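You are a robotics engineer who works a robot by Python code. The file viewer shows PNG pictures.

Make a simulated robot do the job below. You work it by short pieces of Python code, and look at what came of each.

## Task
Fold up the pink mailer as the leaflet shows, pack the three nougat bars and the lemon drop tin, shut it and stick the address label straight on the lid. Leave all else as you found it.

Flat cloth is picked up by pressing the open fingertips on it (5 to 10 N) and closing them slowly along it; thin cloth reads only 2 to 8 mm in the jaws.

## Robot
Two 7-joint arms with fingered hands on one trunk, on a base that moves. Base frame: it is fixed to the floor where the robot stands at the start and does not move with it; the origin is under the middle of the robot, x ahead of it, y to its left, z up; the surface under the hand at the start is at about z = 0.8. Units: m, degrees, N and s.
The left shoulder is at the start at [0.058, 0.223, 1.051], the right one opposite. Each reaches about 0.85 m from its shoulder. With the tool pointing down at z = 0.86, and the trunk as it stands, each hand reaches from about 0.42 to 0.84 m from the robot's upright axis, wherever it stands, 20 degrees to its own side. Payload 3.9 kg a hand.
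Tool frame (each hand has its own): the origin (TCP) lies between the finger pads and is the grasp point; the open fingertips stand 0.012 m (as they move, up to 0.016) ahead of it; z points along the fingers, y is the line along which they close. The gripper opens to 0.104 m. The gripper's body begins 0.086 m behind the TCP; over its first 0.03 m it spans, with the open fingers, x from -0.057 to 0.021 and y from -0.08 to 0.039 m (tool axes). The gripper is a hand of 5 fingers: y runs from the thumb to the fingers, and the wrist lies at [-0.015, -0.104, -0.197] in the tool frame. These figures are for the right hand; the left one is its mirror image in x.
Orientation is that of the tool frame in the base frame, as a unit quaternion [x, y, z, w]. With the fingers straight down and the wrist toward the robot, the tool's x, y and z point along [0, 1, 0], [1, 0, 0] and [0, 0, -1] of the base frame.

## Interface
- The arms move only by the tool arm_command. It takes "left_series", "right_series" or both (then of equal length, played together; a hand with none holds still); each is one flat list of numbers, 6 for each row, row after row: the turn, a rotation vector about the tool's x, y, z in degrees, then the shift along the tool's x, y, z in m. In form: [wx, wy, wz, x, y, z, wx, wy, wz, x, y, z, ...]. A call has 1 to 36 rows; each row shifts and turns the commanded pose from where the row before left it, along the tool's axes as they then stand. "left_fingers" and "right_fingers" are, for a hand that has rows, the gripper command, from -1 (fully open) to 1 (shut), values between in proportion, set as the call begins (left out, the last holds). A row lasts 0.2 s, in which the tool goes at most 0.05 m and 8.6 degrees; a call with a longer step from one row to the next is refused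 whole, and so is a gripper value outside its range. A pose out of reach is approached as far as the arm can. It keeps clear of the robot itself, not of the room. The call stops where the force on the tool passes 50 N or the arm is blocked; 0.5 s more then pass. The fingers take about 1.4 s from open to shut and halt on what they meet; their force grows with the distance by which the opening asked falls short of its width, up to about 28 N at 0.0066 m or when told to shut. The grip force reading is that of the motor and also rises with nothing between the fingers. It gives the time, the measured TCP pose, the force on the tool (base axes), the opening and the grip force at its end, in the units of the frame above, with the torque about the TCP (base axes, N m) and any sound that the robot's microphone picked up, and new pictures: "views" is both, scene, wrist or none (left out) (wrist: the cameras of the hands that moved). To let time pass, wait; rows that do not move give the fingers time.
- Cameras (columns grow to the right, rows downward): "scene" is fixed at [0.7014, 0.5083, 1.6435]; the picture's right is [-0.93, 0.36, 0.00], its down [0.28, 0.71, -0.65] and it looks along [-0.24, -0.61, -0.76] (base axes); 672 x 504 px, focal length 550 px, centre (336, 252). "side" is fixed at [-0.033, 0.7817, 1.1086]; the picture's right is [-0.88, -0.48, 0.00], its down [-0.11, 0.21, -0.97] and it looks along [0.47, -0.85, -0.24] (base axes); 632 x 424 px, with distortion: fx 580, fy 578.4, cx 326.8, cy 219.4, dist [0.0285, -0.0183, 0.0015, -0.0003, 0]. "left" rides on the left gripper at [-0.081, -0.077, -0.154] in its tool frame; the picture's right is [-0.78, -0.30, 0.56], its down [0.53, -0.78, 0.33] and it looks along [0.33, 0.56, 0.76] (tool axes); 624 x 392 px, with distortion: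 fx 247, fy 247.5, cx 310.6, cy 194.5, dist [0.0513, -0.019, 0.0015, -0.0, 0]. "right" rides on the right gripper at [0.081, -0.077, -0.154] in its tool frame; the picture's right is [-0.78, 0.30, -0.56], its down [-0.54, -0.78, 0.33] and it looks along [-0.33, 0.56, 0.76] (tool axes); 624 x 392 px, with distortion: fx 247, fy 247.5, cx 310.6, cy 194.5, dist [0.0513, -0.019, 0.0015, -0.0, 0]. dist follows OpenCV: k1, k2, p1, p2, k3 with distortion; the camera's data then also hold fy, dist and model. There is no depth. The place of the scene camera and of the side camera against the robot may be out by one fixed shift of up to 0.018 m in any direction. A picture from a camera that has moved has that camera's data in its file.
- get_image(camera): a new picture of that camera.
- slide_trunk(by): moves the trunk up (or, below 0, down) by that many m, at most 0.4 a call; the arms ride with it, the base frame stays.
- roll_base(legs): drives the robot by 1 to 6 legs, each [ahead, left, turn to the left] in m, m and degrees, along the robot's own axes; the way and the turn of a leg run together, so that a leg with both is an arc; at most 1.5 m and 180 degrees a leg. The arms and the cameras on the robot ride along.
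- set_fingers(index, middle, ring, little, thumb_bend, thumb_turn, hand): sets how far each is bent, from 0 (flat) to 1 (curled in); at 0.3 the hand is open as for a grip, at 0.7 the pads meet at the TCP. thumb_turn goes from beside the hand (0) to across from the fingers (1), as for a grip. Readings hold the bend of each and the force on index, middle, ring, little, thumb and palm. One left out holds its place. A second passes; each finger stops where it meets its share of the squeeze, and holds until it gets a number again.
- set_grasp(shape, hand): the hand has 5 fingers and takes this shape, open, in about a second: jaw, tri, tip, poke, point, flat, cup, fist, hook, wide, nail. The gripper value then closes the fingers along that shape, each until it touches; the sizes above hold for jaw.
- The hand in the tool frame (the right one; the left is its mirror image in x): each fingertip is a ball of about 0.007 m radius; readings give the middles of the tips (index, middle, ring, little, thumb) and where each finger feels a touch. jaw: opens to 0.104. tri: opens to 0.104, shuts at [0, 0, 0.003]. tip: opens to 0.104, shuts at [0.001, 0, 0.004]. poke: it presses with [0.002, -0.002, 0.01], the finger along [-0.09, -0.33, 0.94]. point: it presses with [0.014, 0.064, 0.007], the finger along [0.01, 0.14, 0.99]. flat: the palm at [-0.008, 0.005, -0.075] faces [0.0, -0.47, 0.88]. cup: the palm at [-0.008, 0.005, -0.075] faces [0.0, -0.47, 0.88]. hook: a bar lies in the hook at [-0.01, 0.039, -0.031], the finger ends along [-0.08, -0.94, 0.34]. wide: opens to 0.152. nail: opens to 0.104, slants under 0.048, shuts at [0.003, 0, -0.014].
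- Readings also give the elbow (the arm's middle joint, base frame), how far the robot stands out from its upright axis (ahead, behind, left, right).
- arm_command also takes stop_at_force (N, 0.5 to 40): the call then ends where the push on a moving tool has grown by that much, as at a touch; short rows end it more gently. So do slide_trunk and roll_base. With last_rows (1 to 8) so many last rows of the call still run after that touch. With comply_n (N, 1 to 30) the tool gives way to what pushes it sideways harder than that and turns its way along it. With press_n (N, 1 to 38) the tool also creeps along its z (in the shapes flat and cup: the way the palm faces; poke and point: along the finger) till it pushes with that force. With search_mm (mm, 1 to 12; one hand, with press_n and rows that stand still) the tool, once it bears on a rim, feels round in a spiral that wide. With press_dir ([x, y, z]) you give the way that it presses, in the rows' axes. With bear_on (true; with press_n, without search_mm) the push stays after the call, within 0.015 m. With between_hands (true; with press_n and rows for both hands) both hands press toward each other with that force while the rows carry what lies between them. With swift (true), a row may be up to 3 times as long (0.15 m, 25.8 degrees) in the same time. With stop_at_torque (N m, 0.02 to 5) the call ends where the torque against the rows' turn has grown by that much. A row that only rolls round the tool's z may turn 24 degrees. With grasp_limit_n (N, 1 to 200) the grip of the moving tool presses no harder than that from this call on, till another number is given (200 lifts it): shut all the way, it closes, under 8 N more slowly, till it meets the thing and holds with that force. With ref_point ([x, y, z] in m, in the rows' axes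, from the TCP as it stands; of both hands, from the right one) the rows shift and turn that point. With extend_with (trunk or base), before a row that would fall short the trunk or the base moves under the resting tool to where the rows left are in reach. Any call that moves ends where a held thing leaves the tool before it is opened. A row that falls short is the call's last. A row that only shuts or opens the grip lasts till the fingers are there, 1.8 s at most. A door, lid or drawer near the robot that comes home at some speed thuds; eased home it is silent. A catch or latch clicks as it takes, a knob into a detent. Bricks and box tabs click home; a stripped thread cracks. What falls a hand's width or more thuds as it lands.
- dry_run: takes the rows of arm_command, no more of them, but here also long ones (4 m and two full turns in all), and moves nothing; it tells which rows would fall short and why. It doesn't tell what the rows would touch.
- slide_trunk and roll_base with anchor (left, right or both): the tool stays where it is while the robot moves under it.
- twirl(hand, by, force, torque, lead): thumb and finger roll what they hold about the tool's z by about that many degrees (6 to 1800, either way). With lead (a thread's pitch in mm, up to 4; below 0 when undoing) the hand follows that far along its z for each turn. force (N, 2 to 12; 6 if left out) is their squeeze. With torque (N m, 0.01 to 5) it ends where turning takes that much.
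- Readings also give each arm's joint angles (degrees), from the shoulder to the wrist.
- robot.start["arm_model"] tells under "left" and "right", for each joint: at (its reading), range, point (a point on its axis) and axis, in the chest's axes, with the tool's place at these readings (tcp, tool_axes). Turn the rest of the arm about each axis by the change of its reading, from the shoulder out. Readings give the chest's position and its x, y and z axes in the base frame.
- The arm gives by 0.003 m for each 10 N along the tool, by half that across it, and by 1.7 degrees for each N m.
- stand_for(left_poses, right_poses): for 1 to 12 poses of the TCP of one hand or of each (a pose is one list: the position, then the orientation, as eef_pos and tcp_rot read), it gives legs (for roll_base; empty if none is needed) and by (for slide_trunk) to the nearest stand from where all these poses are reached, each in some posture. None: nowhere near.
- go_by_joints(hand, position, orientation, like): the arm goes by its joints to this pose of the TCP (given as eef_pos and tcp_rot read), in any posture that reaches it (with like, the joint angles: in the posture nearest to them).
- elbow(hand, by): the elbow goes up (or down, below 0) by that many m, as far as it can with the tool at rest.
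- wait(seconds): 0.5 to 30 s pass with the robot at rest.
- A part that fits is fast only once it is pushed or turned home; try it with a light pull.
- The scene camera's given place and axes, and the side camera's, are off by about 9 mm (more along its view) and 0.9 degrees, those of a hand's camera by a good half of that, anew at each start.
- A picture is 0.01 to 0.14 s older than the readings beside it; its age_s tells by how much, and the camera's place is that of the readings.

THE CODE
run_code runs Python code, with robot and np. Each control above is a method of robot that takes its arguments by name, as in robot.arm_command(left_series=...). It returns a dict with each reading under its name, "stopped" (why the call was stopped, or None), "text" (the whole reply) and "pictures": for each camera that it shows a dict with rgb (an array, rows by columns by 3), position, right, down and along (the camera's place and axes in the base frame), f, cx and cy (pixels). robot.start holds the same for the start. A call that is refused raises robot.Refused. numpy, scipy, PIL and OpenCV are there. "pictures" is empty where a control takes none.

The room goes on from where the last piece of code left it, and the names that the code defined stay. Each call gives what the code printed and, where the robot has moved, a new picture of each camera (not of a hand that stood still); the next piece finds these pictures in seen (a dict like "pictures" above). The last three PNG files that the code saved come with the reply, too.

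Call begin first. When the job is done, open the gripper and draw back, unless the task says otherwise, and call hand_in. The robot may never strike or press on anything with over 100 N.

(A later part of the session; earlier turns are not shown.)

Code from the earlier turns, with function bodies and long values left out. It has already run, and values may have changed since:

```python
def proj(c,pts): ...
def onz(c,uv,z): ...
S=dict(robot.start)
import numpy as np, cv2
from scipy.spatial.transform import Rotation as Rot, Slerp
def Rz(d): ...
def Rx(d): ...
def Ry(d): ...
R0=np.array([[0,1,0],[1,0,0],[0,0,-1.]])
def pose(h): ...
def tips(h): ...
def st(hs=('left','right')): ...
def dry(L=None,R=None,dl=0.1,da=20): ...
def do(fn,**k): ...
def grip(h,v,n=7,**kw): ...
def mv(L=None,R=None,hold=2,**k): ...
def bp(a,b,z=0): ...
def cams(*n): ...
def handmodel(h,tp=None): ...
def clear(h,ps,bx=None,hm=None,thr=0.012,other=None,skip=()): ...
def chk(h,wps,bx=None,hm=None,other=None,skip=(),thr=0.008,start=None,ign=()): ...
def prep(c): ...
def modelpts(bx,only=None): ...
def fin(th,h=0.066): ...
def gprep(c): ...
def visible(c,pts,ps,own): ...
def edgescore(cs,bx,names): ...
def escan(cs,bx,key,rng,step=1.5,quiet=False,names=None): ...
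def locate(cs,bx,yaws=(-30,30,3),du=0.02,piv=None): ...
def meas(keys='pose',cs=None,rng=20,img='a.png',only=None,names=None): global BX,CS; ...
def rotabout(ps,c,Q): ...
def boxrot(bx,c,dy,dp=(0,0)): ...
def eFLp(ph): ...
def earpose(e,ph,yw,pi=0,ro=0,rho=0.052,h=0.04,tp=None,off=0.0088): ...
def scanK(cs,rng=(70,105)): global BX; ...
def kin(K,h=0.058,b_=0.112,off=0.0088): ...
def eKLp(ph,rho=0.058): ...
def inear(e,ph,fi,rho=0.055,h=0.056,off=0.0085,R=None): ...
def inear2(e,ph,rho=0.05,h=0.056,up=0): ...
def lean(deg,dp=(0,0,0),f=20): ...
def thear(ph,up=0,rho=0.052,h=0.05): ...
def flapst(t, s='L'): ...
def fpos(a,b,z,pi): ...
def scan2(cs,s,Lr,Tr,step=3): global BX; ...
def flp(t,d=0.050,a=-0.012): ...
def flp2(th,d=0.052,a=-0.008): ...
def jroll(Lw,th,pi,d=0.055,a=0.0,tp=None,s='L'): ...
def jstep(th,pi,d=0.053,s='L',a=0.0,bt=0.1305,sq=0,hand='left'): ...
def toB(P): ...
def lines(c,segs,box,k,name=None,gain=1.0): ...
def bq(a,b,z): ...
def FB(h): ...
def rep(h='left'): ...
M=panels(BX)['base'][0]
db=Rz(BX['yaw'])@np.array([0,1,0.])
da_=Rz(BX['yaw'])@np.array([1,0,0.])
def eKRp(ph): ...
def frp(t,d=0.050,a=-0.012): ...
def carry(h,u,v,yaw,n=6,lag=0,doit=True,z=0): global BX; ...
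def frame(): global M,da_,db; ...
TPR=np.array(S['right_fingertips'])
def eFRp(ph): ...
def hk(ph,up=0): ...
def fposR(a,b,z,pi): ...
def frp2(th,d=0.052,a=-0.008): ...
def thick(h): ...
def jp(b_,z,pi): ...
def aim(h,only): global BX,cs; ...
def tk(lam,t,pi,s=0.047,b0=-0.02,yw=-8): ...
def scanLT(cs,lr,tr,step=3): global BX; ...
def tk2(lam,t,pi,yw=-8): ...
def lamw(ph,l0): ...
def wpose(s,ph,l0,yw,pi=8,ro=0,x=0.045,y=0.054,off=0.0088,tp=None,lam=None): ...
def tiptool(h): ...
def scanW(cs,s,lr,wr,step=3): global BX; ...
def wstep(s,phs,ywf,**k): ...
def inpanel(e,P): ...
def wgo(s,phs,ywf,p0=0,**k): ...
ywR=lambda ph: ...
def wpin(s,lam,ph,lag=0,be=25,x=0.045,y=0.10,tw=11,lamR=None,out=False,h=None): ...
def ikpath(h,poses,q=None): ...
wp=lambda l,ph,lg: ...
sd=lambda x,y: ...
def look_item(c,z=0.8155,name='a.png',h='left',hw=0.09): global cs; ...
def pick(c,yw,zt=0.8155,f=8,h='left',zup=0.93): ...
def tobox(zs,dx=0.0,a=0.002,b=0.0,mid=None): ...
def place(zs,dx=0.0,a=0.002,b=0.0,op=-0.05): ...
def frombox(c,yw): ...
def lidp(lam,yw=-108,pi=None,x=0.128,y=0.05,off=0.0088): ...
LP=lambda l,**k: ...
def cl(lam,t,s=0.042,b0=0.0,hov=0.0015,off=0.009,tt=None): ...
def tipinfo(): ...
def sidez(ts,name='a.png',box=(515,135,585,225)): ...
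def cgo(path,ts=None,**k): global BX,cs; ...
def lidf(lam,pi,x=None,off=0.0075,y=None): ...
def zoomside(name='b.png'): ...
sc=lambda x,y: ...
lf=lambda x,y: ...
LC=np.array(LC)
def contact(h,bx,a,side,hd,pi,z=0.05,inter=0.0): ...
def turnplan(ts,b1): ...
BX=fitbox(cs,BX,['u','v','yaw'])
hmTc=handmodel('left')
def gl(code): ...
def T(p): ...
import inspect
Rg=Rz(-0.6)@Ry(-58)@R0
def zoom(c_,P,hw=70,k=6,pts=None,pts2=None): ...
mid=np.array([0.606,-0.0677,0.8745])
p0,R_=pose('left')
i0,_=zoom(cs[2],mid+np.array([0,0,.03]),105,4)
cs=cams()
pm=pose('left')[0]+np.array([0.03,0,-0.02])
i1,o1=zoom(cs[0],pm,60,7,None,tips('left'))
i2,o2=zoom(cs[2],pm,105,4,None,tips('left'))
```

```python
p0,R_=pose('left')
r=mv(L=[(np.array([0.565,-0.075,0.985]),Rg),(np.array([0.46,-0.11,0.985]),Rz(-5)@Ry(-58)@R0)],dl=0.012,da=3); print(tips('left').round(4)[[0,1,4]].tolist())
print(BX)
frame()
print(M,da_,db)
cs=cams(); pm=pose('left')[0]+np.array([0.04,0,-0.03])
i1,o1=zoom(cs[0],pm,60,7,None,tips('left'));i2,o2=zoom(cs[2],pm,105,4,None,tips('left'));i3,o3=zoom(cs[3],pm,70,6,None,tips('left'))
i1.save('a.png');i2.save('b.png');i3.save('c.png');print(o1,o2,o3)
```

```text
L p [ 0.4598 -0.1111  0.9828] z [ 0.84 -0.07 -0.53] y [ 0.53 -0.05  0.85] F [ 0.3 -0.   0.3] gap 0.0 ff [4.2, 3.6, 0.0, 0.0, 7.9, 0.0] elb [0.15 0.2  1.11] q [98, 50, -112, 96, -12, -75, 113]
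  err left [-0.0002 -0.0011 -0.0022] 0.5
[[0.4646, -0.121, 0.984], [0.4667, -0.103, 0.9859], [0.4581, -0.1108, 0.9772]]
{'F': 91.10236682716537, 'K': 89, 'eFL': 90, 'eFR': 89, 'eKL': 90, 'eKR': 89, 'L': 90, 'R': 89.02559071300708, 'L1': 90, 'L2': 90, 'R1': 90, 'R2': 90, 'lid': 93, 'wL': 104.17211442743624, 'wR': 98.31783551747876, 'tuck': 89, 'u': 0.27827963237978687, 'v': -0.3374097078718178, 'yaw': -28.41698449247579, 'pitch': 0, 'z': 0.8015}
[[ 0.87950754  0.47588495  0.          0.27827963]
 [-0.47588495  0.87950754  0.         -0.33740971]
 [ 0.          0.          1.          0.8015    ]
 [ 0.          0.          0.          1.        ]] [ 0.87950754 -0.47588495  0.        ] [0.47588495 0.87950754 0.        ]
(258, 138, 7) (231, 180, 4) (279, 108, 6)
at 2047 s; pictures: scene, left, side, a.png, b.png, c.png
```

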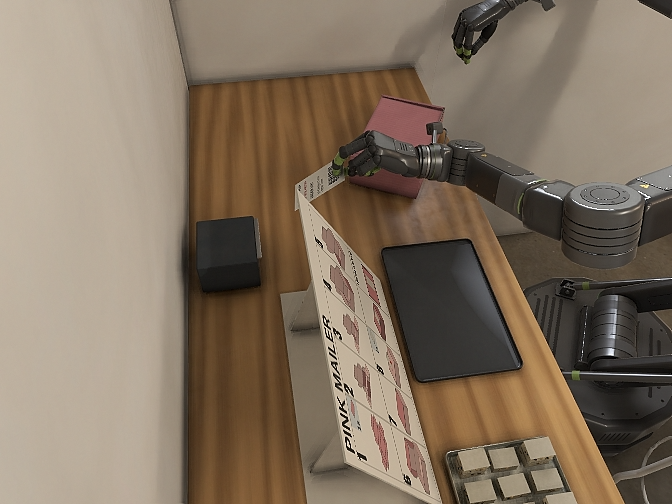

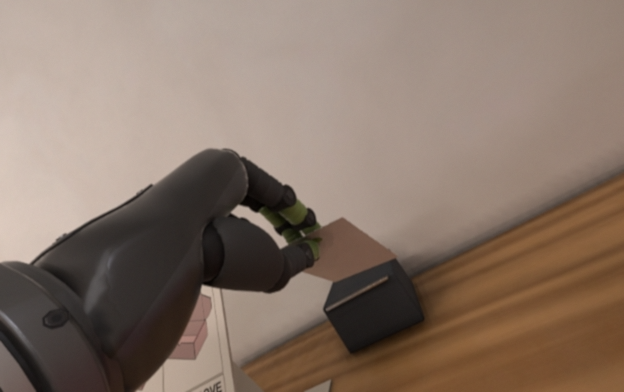

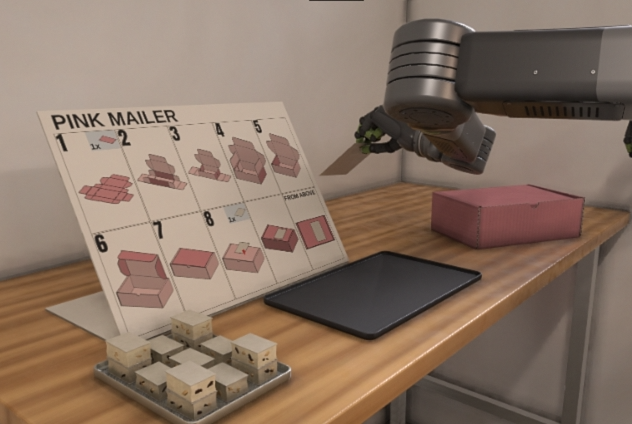

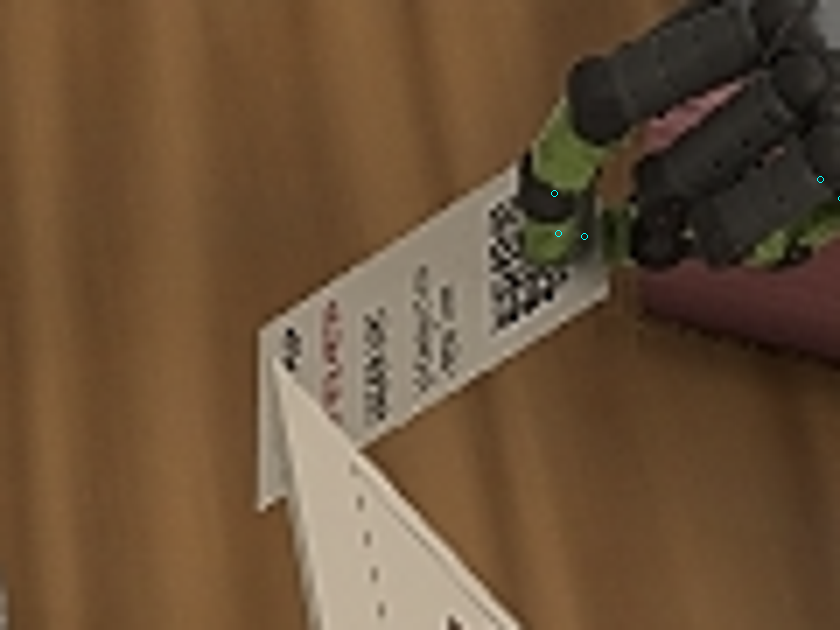

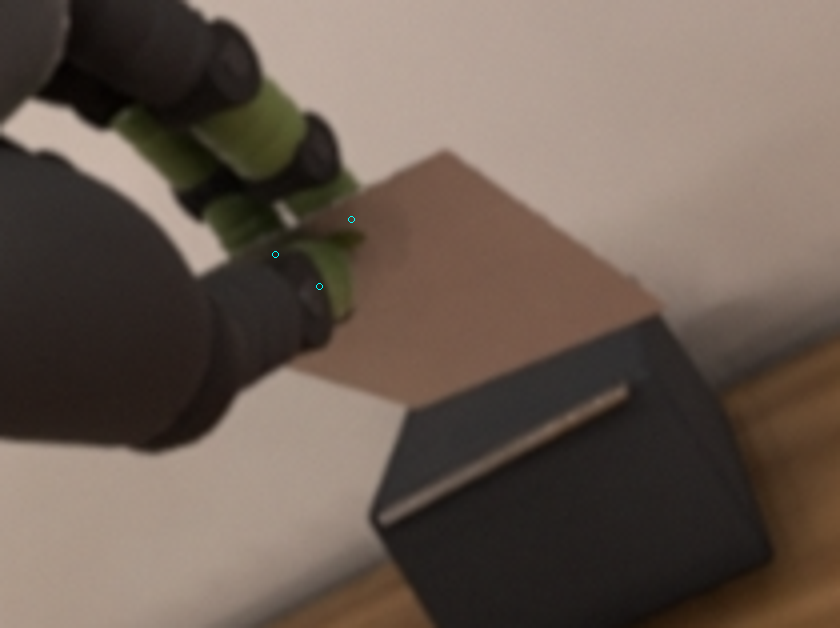

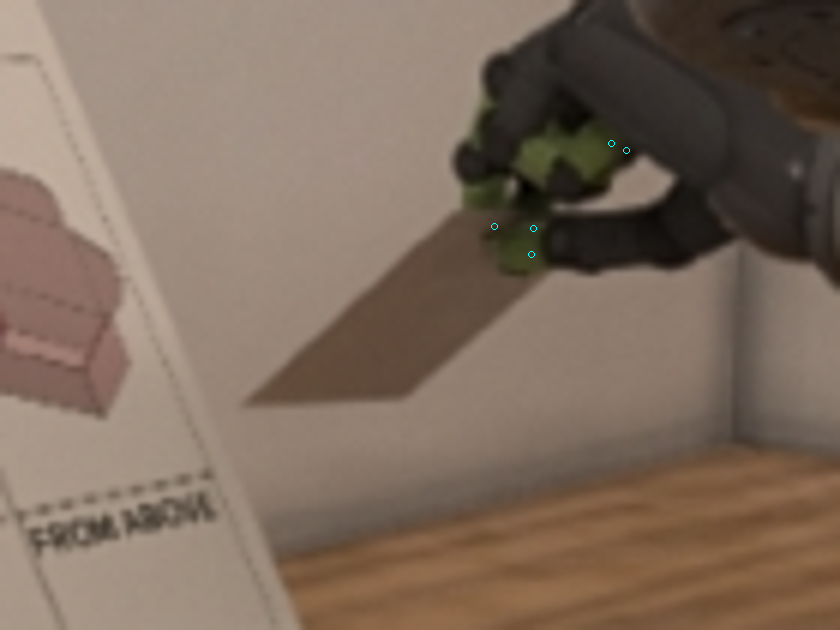

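```python
from scipy.optimize import least_squares
LL,LW=0.116,0.077
LCN={'FR':np.array([LL/2,-LW/2,0]),'NR':np.array([-LL/2,-LW/2,0]),'NL':np.array([-LL/2,LW/2,0]),'FL':np.array([LL/2,LW/2,0])}
def unz(o,X,Y): return (o[0]+X/o[2]-0.5,o[1]+Y/o[2]-0.5)
def fitlabel(obs,p_init,R_init):
    def res(x):
        R_=Rot.from_rotvec(x[3:]).as_matrix()@R_init
        out=[]
        for c_,k_,uv,w in obs:
            out+=list((proj(c_,np.array([x[:3]+R_@LCN[k_]]))[0][:2]-np.array(uv))*w)
        return np.array(out)
    s_=least_squares(res,np.r_[p_init,0,0,0])
    R_=Rot.from_rotvec(s_.x[3:]).as_matrix()@R_init
    print('res',s_.fun.round(1)); 
    return s_.x[:3],R_
obsL=[(cs[2],'NR',unz(o2,446,149),1),(cs[2],'FR',unz(o2,666,308),1),(cs[2],'FL',unz(o2,410,409),1),
 (cs[0],'FR',unz(o1,260,331),1),(cs[0],'FL',unz(o1,258,513),1),(cs[0],'NL',unz(o1,609,294),1),
 (cs[3],'FL',unz(o3,243,405),.6),(cs[3],'FR',unz(o3,408,397),.6)]
pl,Rl=fitlabel(obsL,pm,Rz(-5)@Ry(38))
print(pl,Rot.from_matrix(Rl).as_euler('ZYX',degrees=True))
ph,Rh=pose('left')
LPt=Rh.T@(pl-ph); LRt=Rh.T@Rl
print(LPt,LRt.round(3))
print('tips in label frame',((tips('left')-pl)@Rl).round(4)[[0,1,4]])
# scene+side only
pl2,Rl2=fitlabel(obsL[3:],pm,Rz(-5)@Ry(38)); print(pl2,Rot.from_matrix(Rl2).as_euler('ZYX',degrees=True))
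```

```text
res [-0.1 -0.   0.  -0.1  0.3 -0.2  0.2  0.   0.2 -0.2  0.4 -0.3 -0.9  0.7 -0.6  0.6]
[ 0.49974413 -0.11227818  0.95486238] [-3.85443422 37.37153641  5.49822171]
[ 0.00191689 -0.00231417  0.04863499] [[ 0.009  0.997 -0.082]
 [-0.088  0.083  0.993]
 [ 0.996 -0.001  0.089]]
tips in label frame [[-0.0451 -0.0108  0.0032]
 [-0.0455  0.0074  0.0036]
 [-0.0467 -0.002  -0.0074]]
res [ 0.2 -0.4  0.  -0.4  0.1 -0.1 -0.9  0.7 -0.4  0.4]
[ 0.49995528 -0.1123603   0.95525808] [-4.63447108 37.62555617  4.77636893]
at 2047 s; pictures: none, as the robot has not moved
```

```python
ZL=0.8800   # lid top guess at label
def handfor(afar,b,zfar,slope,dyaw=0,roll=0):
    Rl_=Rz(BX['yaw']+dyaw)@Ry(slope)@Rx(roll)
    far=bp(afar,b,0); far[2]=zfar
    pl_=far-Rl_[:,0]*LL/2
    Rh_=Rl_@LRt.T
    return pl_-Rh_@LPt,Rh_
for sl in (37,32,28,25,20):
    ps=handfor(0.058,-0.0195,ZL,sl)
    print(sl,ps[0].round(4),toB(ps[0]).round(4),ps[1][:,2].round(2),ps[1][:,0].round(2))
hov=handfor(0.058,-0.0195,ZL+0.035,30)
w1=(np.array([0.33,-0.24,0.985]),Rz(-18)@Ry(-60)@R0)
wl=[w1,hov,handfor(0.058,-0.0195,ZL,30)]
low=(wl[-1][0]+np.array([0,0,-0.03])-0.012*da_,wl[-1][1])
r=dry(L=wl+[low]); print(r['text'][:300])
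print(chk('left',wl,BX,hm=hmTc))
for dz in (0,-0.01,-0.02,-0.025,-0.03,-0.035):
    print(dz,clear('left',(wl[-1][0]+np.array([0,0,dz])+dz*0.4*da_,wl[-1][1]),BX,hm=hmTc,thr=0.02))
```

```text
37 [ 0.2433 -0.3425  0.9427] [[-0.0283 -0.0212  0.1412]] [ 0.75 -0.41 -0.53] [ 0.44  0.9  -0.07]
32 [ 0.2388 -0.3401  0.9349] [[-0.0334 -0.0212  0.1334]] [ 0.78 -0.43 -0.45] [ 0.44  0.89 -0.07]
28 [ 0.2356 -0.3384  0.9284] [[-0.0371 -0.0212  0.1269]] [ 0.81 -0.44 -0.39] [ 0.45  0.89 -0.08]
25 [ 0.2335 -0.3372  0.9234] [[-0.0395 -0.0212  0.1219]] [ 0.83 -0.45 -0.34] [ 0.45  0.89 -0.08]
20 [ 0.2305 -0.3356  0.9147] [[-0.0429 -0.0212  0.1132]] [ 0.85 -0.46 -0.26] [ 0.46  0.89 -0.08]
every row is in reach
left fingertips at the last pose, as now bent (base frame): [[0.161, -0.379, 0.906], [0.172, -0.365, 0.907], [0.13, -0.311, 0.924], [0.132, -0.298, 0.926], [0.161, -0.369, 0.897]]
every row is in reach
left fingertips at the last pose, as now bent (base frame): [[0.161, -0.379, 0.906], [0.172, -0.365, 0.907], [0.13, -0.311, 0.924], [0.132, -0.298, 0.926], [0.161, -0.369, 0.897]]
chk left ok
True
0 []
-0.01 []
-0.02 [(12, 'thumbP', 'F'), (16, 'thumbD', 'F'), (17, 'thumbP', 'lid'), (17, 'thumbP', 'tuck'), (18, 'thumbD', 'lid'), (19, 'thumbB', 'F'), (19, 'thumbD', 'tuck')]
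-0.025 [(7, 'thumbP', 'F'), (11, 'thumbD', 'F'), (12, 'thumbP', 'lid'), (12, 'thumbP', 'tuck'), (13, 'thumbD', 'lid'), (14, 'thumbD', 'tuck'), (17, 'thumbB', 'F')]
-0.03 [(2, 'thumbP', 'F'), (6, 'thumbD', 'F'), (7, 'thumbP', 'lid'), (7, 'thumbP', 'tuck'), (8, 'thumbD', 'lid'), (9, 'thumbD', 'tuck'), (16, 'thumbB', 'F')]
-0.035 [(-3, 'thumbP', 'F'), (0, 'thumbD', 'F'), (2, 'thumbP', 'lid'), (2, 'thumbP', 'tuck'), (3, 'thumbD', 'lid'), (3, 'thumbD', 'tuck'), (12, 'middleD', 'lid')]
at 2047 s; pictures: scene, side
```

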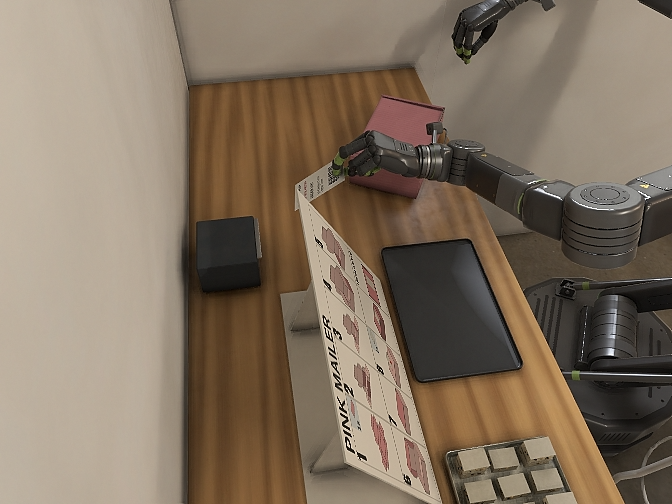

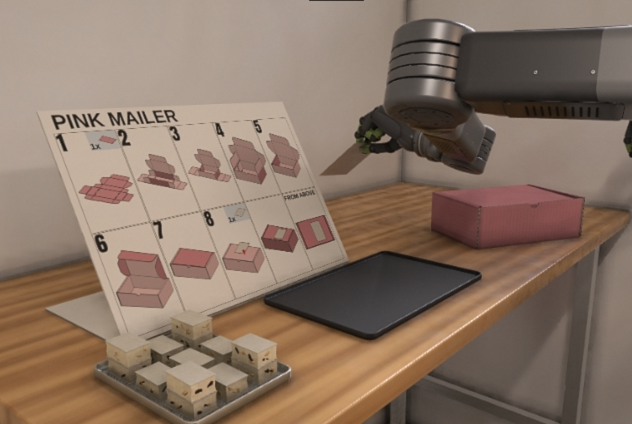

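```python
wl0=[(np.array([0.36,-0.09,0.985]),Rz(-5)@Ry(-58)@R0),(np.array([0.33,-0.01,0.985]),Rz(-5)@Ry(-58)@R0)]
r=dry(L=wl0); ok='fall short' not in r['text']; print(ok, chk('left',wl0,BX,hm=hmTc))
if ok:
    r=mv(L=wl0,dl=0.015,da=3)
cs=cams(); CS_free=cs
lidc=np.array([bp(0.0775,0.1205,0.080),bp(0.0775,-0.1205,0.080),bp(-0.0775,-0.1205,0.080),bp(-0.0775,0.1205,0.080)])
print(lidc)
i1,o1=zoom(cs[0],bp(0,0,0.07),75,7,lidc);i3,o3=zoom(cs[3],bp(0,0,0.06),95,5,lidc)
i1.save('a.png');i3.save('c.png');print(o1,o3)
```

```text
every row is in reach
left fingertips at the last pose, as now bent (base frame): [[0.326, -0.08, 0.987], [0.331, -0.062, 0.989], [0.274, -0.03, 1.016], [0.272, -0.017, 1.019], [0.322, -0.069, 0.98]]
chk left ok
True True
L p [ 0.3308 -0.0102  0.985 ] z [ 0.85 -0.08 -0.53] y [ 0.52 -0.04  0.85] F [ 0.8 -1.   0.4] gap 0.0009 ff [3.7, 3.4, 0.1, 0.0, 7.4, 0.1] elb [0.1  0.31 1.1 ] q [98, 72, -117, 130, -22, -89, 110]
[[ 0.4037856  -0.26831013  0.8815    ]
 [ 0.28909733 -0.48027145  0.8815    ]
 [ 0.15277366 -0.40650928  0.8815    ]
 [ 0.26746193 -0.19454797  0.8815    ]]
(324, 77, 7) (410, 132, 5)
at 2050 s; pictures: scene, left, side, a.png, c.png
```

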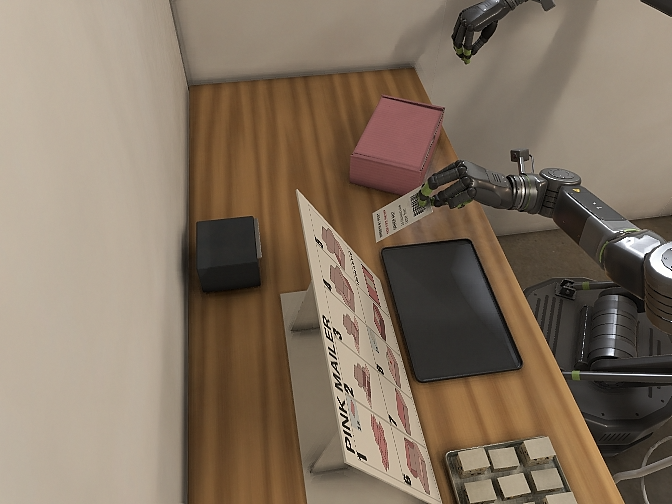

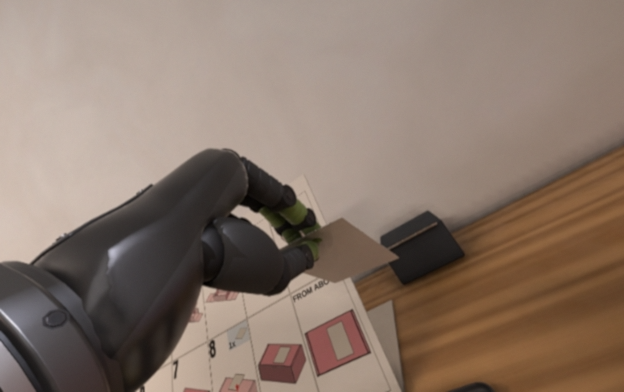

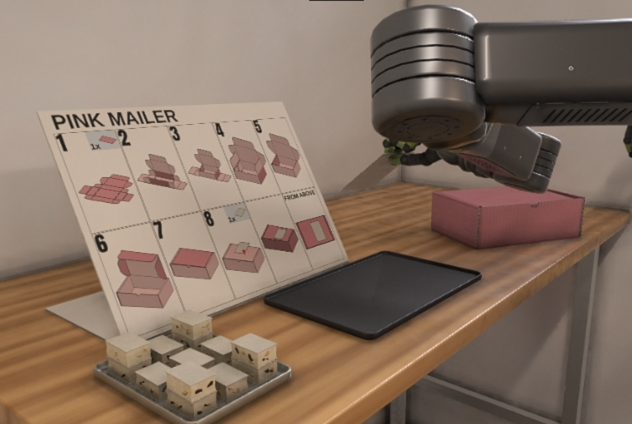

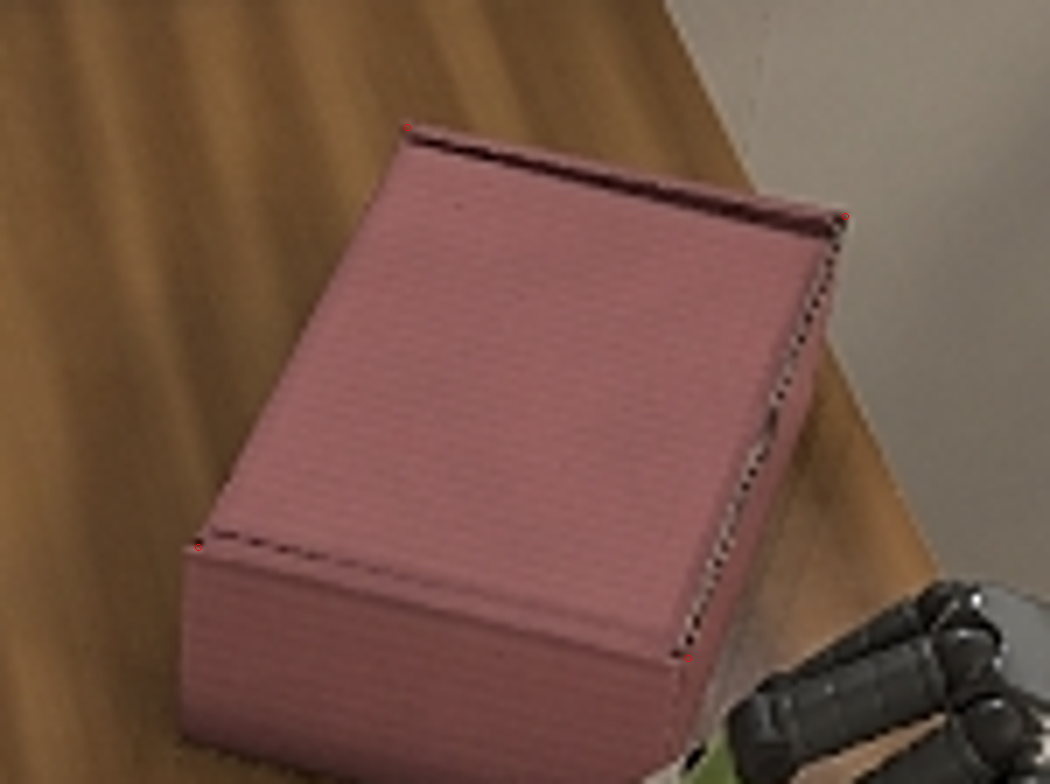

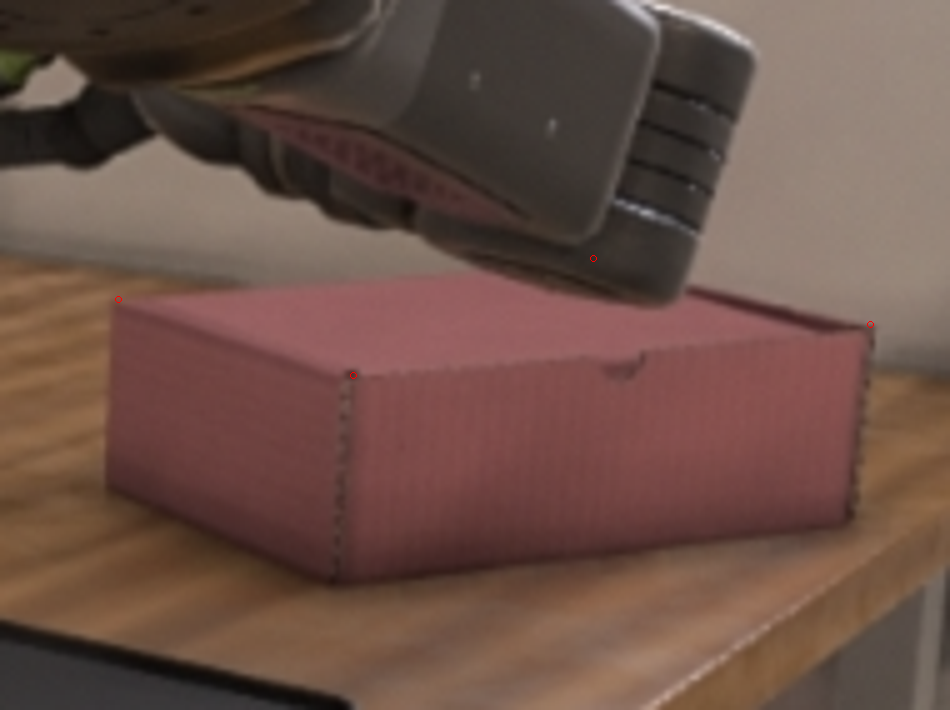

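```python
cn=np.array([onz(cs[0],unz(o1,*xy),0.8815) for xy in ((184,552),(408,122),(848,214),(680,660))]).reshape(4,3)
cb=toB(cn); print(cb.round(4), cb.mean(0))
ya=np.degrees(np.arctan2(*( (cb[0]+cb[1]-cb[2]-cb[3])[[1,0]] ))); yb=np.degrees(np.arctan2(-(cb[0]+cb[3]-cb[1]-cb[2])[0],(cb[0]+cb[3]-cb[1]-cb[2])[1]))
print(ya,yb)
CN_scene=cn.copy()
hov=handfor(0.058,-0.0195,ZL+0.035,32)
wl=[(np.array([0.32,-0.20,0.985]),Rz(-18)@Ry(-60)@R0),hov]
r=dry(L=wl); ok='fall short' not in r['text']; print(ok, chk('left',wl,BX,hm=hmTc))
if ok:
    r=mv(L=wl,dl=0.012,da=3)
cs=cams()
pm=pose('left')[0]+0.04*da_+np.array([0,0,-0.03])
def labpts():
    ph,Rh=pose('left'); return np.array([ph+Rh@(LPt+LRt@LCN[k_]) for k_ in ('FR','NR','NL','FL')])
i1,o1=zoom(cs[0],pm,70,7,labpts(),lidc);i2,o2=zoom(cs[2],pm,130,4,labpts(),lidc);i3,o3=zoom(cs[3],pm,95,5,labpts(),lidc)
i1.save('a.png');i2.save('b.png');i3.save('c.png');print(o1,o2,o3)
```

```text
[[ 0.0811  0.1243  0.08  ]
 [ 0.078  -0.1237  0.08  ]
 [-0.078  -0.122   0.08  ]
 [-0.0752  0.122   0.08  ]] [0.00150184 0.0001612  0.08      ]
0.10954814035024685 -0.6825682358328744
every row is in reach
left fingertips at the last pose, as now bent (base frame): [[0.171, -0.387, 0.972], [0.181, -0.373, 0.973], [0.14, -0.319, 0.993], [0.143, -0.306, 0.995], [0.171, -0.376, 0.964]]
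chk left ok
True True
L p [ 0.2376 -0.3398  0.97  ] z [ 0.78 -0.42 -0.46] y [ 0.44 -0.15  0.89] F [ 0.2 -0.1  0.3] gap 0.0013 ff [3.7, 3.9, 0.0, 0.0, 7.6, 0.1] elb [0.16 0.04 1.07] q [90, 22, -110, 105, -20, -95, 113]
(333, 49, 7) (209, 163, 4) (420, 92, 5)
at 2057 s; pictures: scene, left, side, a.png, b.png, c.png
```

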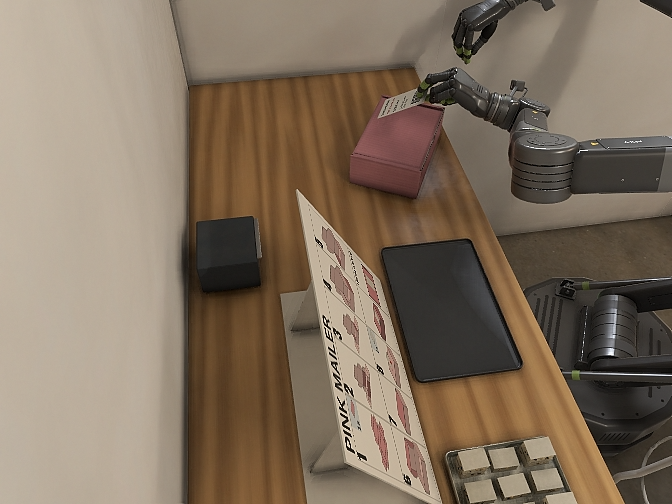

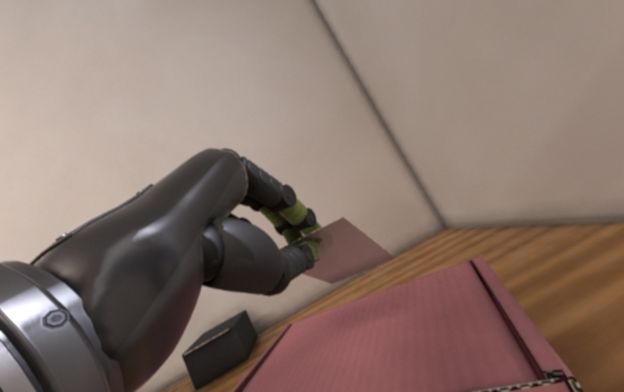

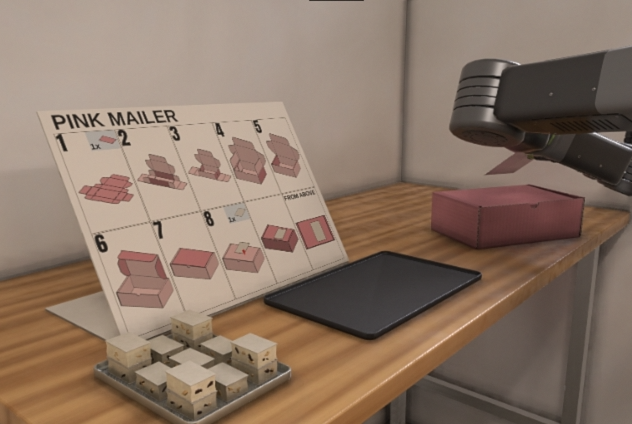

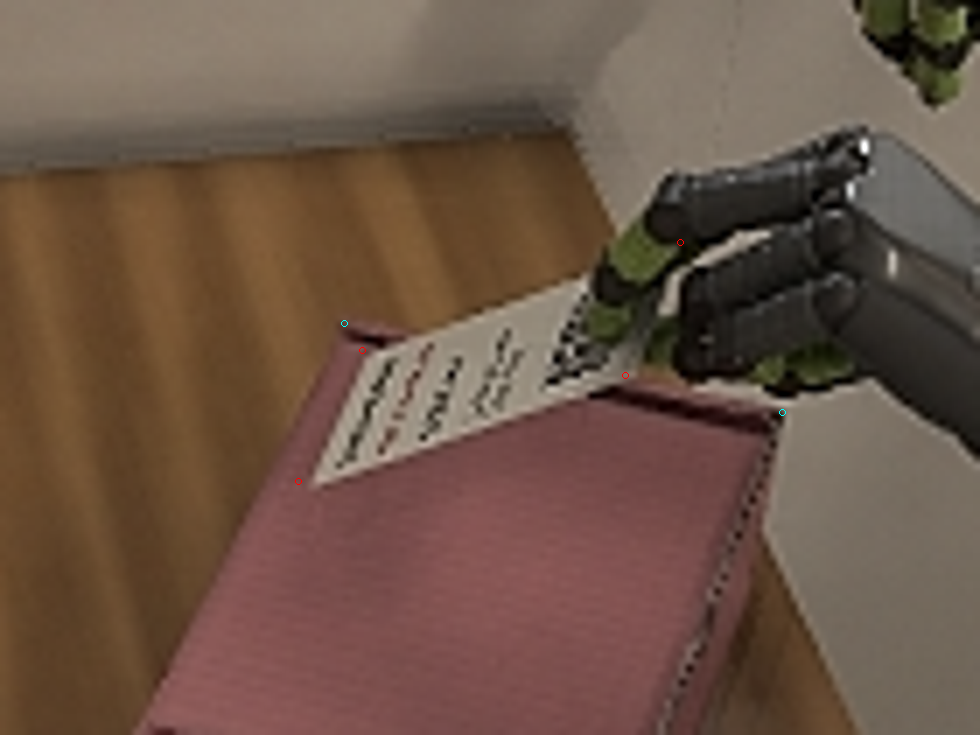

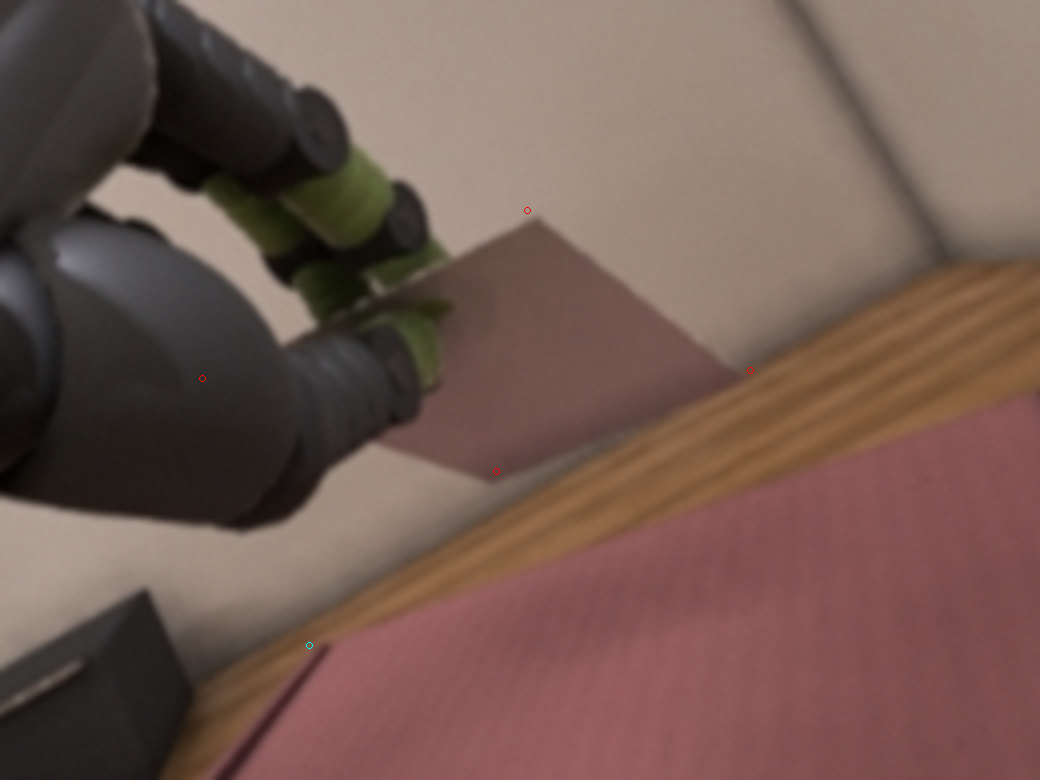

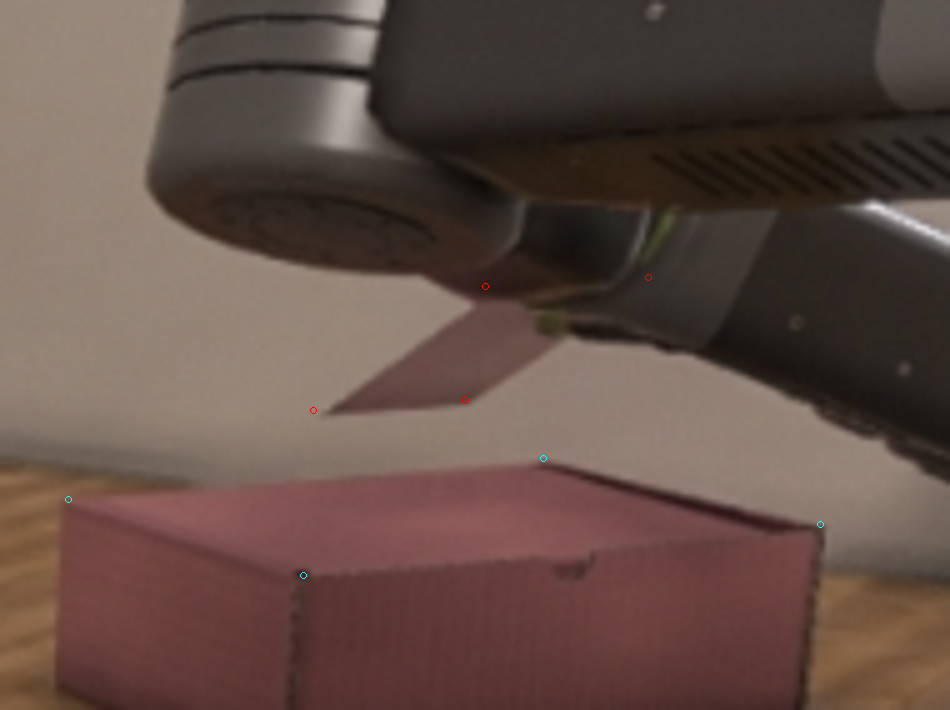

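```python
obsL=[(cs[2],'NR',unz(o2,538,217),1),(cs[2],'FR',unz(o2,748,378),.7),(cs[2],'FL',unz(o2,494,483),1),
 (cs[0],'FR',unz(o1,371,351),1),(cs[0],'FL',unz(o1,311,490),1),
 (cs[3],'FL',unz(o3,324,415),.8),(cs[3],'FR',unz(o3,468,402),.8)]
ph,Rh=pose('left')
pl,Rl=fitlabel(obsL,ph+Rh@LPt,Rh@LRt)
print(toB(pl),Rot.from_matrix(Rl).as_euler('ZYX',degrees=True))
print('corners',toB(np.array([pl+Rl@LCN[k_] for k_ in ('FR','NR','NL','FL')])).round(4))
print('tips in label frame',((tips('left')-pl)@Rl).round(4)[[0,1,4]])
LPt=Rh.T@(pl-ph); LRt=Rh.T@Rl
print(TPR, S['right_shape'])
for hd,pt_ in ((35,5),(35,0),(20,0),(20,-10),(45,0),(10,-15),(30,-15)):
    Rr=Rz(hd)@Ry(pt_)@R0
    tgt=bp(0.045,-0.0195,0.083)+np.array([0,0,0.007])
    pr=tgt-Rr@TPR[0]
    r=dry(R=[(pr+np.array([0,0,0.06]),Rr),(pr,Rr)]); print(hd,pt_,pr.round(3),'SHORT' if 'fall short' in r['text'] else 'ok')
```

```text
res [-0.   0.   0.4 -0.5 -0.2  0.1 -0.1  0.4  0.3 -0.3 -0.6  0.2  0.3  0.1]
[[ 0.00343127 -0.02079687  0.14255951]] [-27.09361673  31.65581727  -0.4243388 ]
corners [[ 0.0538 -0.0581  0.1124]
 [-0.0449 -0.0604  0.1732]
 [-0.047   0.0165  0.1728]
 [ 0.0517  0.0188  0.1119]]
tips in label frame [[-0.0426 -0.0091  0.0069]
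 [-0.0443  0.0097  0.0065]
 [-0.0442 -0.0002 -0.0032]]
[[ 0.0118  0.0964 -0.0247]
 [-0.0101 -0.0069 -0.0569]
 [-0.0252 -0.0092 -0.0618]
 [-0.0371 -0.0098 -0.0665]
 [ 0.0177  0.0296 -0.0266]] jaw
every row is in reach
right fingertips at the last pose, as now bent (base frame): [[0.148, -0.471, 0.87], [0.154, -0.487, 0.871], [0.164, -0.502, 0.874], [0.173, -0.513, 0.885], [0.153, -0.476, 0.874]]
35 5 [ 0.235 -0.442  0.875] ok
every row is in reach
right fingertips at the last pose, as now bent (base frame): [[0.15, -0.47, 0.861], [0.156, -0.486, 0.862], [0.166, -0.502, 0.865], [0.174, -0.513, 0.877], [0.155, -0.476, 0.866]]
35 0 [ 0.236 -0.441  0.867] ok
every row is in reach
right fingertips at the last pose, as now bent (base frame): [[0.142, -0.447, 0.861], [0.143, -0.464, 0.862], [0.148, -0.481, 0.865], [0.154, -0.494, 0.877], [0.145, -0.453, 0.866]]
20 0 [ 0.222 -0.42   0.867] ok
every row is in reach
right fingertips at the last pose, as now bent (base frame): [[0.148, -0.446, 0.845], [0.15, -0.463, 0.846], [0.154, -0.48, 0.85], [0.157, -0.494, 0.862], [0.15, -0.453, 0.851]]
20 -10 [ 0.227 -0.418  0.85 ] ok
every row is in reach
right fingertips at the last pose, as now bent (base frame): [[0.159, -0.484, 0.861], [0.168, -0.499, 0.862], [0.18, -0.512, 0.865], [0.19, -0.522, 0.877], [0.165, -0.489, 0.866]]
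45 0 [ 0.249 -0.452  0.867] ok
every row is in reach
right fingertips at the last pose, as now bent (base frame): [[0.15, -0.431, 0.838], [0.149, -0.448, 0.839], [0.15, -0.466, 0.842], [0.15, -0.48, 0.854], [0.151, -0.438, 0.843]]
10 -15 [ 0.225 -0.403  0.843] ok
every row is in reach
right fingertips at the last pose, as now bent (base frame): [[0.157, -0.459, 0.838], [0.161, -0.476, 0.839], [0.168, -0.492, 0.842], [0.173, -0.505, 0.854], [0.16, -0.466, 0.843]]
30 -15 [ 0.239 -0.43   0.843] ok
at 2057 s; pictures: scene, side
```

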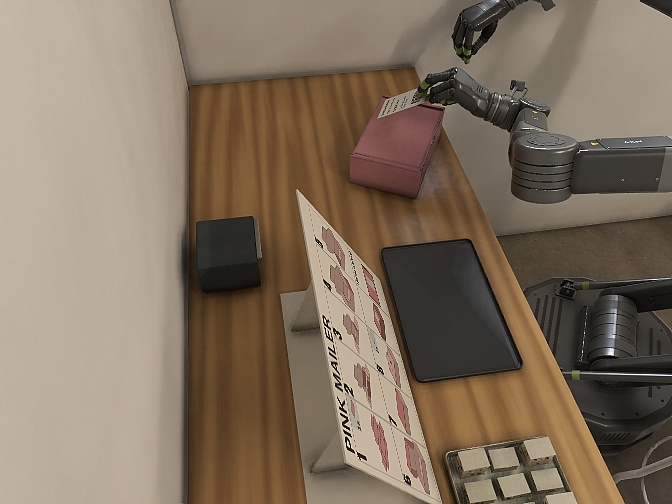

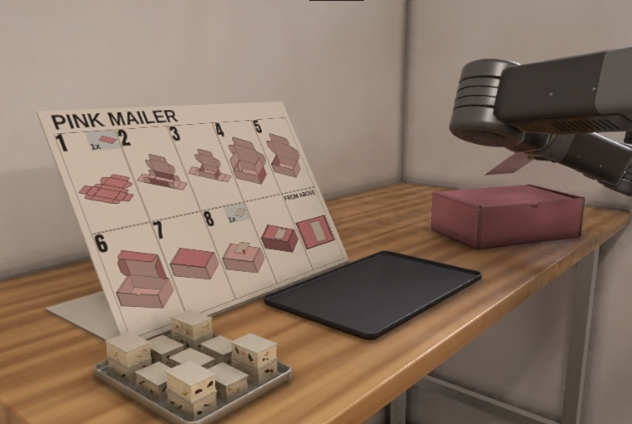

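```python
pr0,Rr0=pose('right')
r=mv(R=[(pr0+np.array([0,0,0.03]),Rr0)])
do('set_grasp',shape='poke',hand='right'); st()
TPK=tiptool('right'); print(TPK)
hmK=handmodel('right')
Rr=Rz(28)@Ry(-19)@R0
def rpose(a,b,h,Rr_=None):
    Rr_=Rr if Rr_ is None else Rr_
    tg=bp(a,b,0); tg[2]=ZL+h+0.007
    return tg-Rr_@TPK[0],Rr_
wr=[(np.array([0.2,-0.48,0.99]),Rz(20)@Ry(-15)@R0),rpose(0.046,-0.06,0.08),rpose(0.046,-0.0195,0.08),rpose(0.046,-0.0195,0.005)]
r=dry(R=wr); print(r['text'][:200])
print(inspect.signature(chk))
for w in wr: print(w[0].round(3), clear('right',w,BX,hm=hmK,thr=0.03,other=(pose('left'),hmTc)) if False else '')
print(ikpath('right',wr))
```

```text
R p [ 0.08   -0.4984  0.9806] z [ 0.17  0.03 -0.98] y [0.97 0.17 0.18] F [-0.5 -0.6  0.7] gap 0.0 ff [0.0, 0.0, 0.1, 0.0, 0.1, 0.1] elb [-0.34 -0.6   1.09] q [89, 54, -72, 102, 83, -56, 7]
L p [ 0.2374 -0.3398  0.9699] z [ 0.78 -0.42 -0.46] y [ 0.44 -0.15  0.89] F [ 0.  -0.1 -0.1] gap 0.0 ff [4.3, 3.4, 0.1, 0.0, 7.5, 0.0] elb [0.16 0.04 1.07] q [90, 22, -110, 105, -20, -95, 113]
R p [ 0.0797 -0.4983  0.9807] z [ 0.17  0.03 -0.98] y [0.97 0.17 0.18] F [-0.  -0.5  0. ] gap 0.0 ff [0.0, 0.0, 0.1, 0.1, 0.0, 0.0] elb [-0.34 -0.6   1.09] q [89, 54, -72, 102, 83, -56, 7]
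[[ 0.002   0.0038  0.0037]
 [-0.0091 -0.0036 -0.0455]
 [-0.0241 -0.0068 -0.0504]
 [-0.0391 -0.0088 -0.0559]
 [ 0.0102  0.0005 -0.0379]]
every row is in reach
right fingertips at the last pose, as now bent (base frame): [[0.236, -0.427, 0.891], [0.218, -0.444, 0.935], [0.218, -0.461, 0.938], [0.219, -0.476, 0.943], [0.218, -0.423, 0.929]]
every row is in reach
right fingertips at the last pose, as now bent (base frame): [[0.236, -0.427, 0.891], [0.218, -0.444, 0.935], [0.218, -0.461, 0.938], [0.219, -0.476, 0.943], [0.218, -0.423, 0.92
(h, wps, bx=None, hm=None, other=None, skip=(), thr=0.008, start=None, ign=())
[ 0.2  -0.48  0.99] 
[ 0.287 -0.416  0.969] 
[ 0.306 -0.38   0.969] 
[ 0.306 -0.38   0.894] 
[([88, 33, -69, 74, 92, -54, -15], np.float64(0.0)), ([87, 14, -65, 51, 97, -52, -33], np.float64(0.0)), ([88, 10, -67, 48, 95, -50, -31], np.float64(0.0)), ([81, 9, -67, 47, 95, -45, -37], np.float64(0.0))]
at 2060 s; pictures: scene, right, side
```

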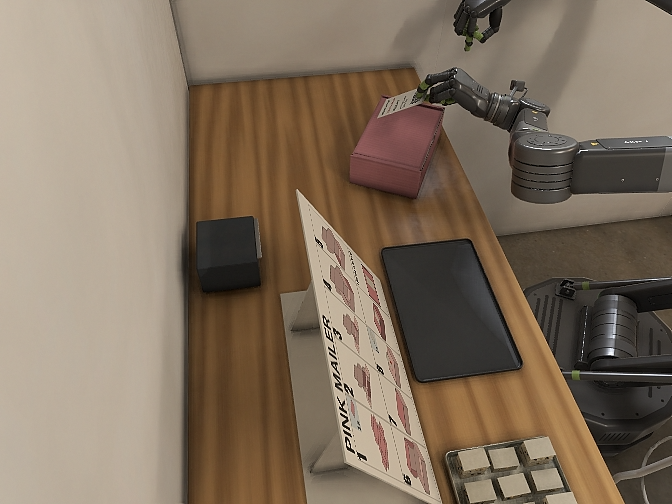

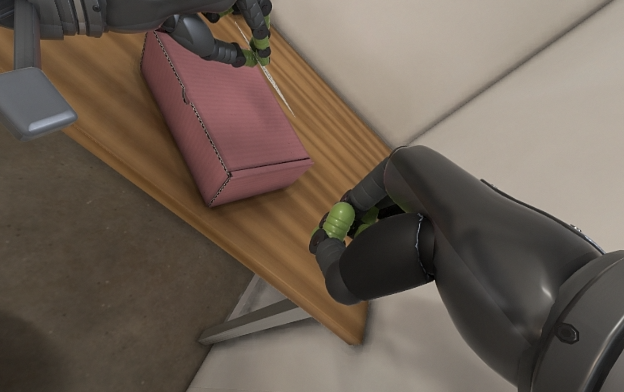

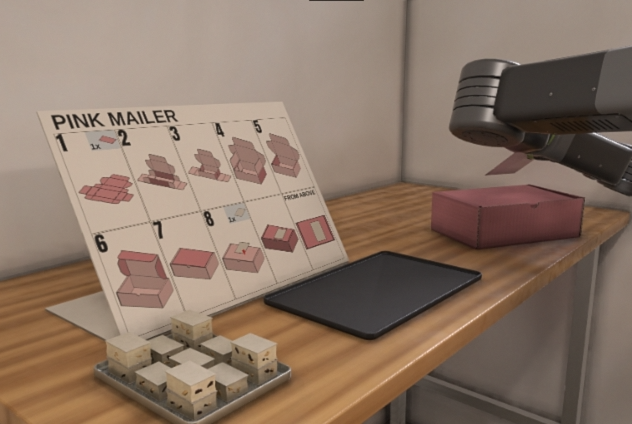

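```python
BX['u']+=0.0015*da_[0];BX['v']+=0.0015*da_[1];BX['yaw']=-28.9; frame()
r=mv(L=[handfor(0.058,-0.0195,ZL+0.009,31)],dl=0.006,da=2)
wr=[(np.array([0.2,-0.48,0.99]),Rz(20)@Ry(-15)@R0),rpose(0.046,-0.075,0.085)]
r=mv(R=wr,dl=0.015,da=3,stop_at_force=5)
cs=cams()
lidc=np.array([bp(0.0775,0.1225,0.080),bp(0.0775,-0.1225,0.080),bp(-0.0775,-0.1225,0.080),bp(-0.0775,0.1225,0.080)])
pm=bp(0,-0.02,0.09)
i1,o1=zoom(cs[0],pm,70,7,labpts(),lidc);i2,o2=zoom(cs[1],pm,200,3,labpts(),lidc);i3,o3=zoom(cs[2],pm,180,3,labpts(),lidc)
i1.save('a.png');i2.save('b.png');i3.save('c.png');print(o1,o2,o3)
```

```text
L p [ 0.244  -0.3399  0.9445] z [ 0.77 -0.45 -0.44] y [ 0.42 -0.16  0.89] F [ 0.6  0.2 -0.5] gap 0.0 ff [4.2, 3.4, 0.0, 0.0, 7.6, 0.0] elb [0.15 0.04 1.06] q [88, 22, -113, 103, -24, -92, 117]
R p [ 0.281  -0.4305  0.9752] z [ 0.28  0.15 -0.95] y [0.84 0.44 0.32] F [-0.5  0.2  0.3] gap 0.0 ff [0.0, 0.0, 0.0, 0.0, 0.0, 0.1] elb [-0.15 -0.5   1.07] q [88, 16, -65, 51, 98, -53, -34]
(332, 68, 7) (8, 78, 3) (173, 155, 3)
at 2072 s; pictures: scene, right, left, side, a.png, b.png, c.png
```

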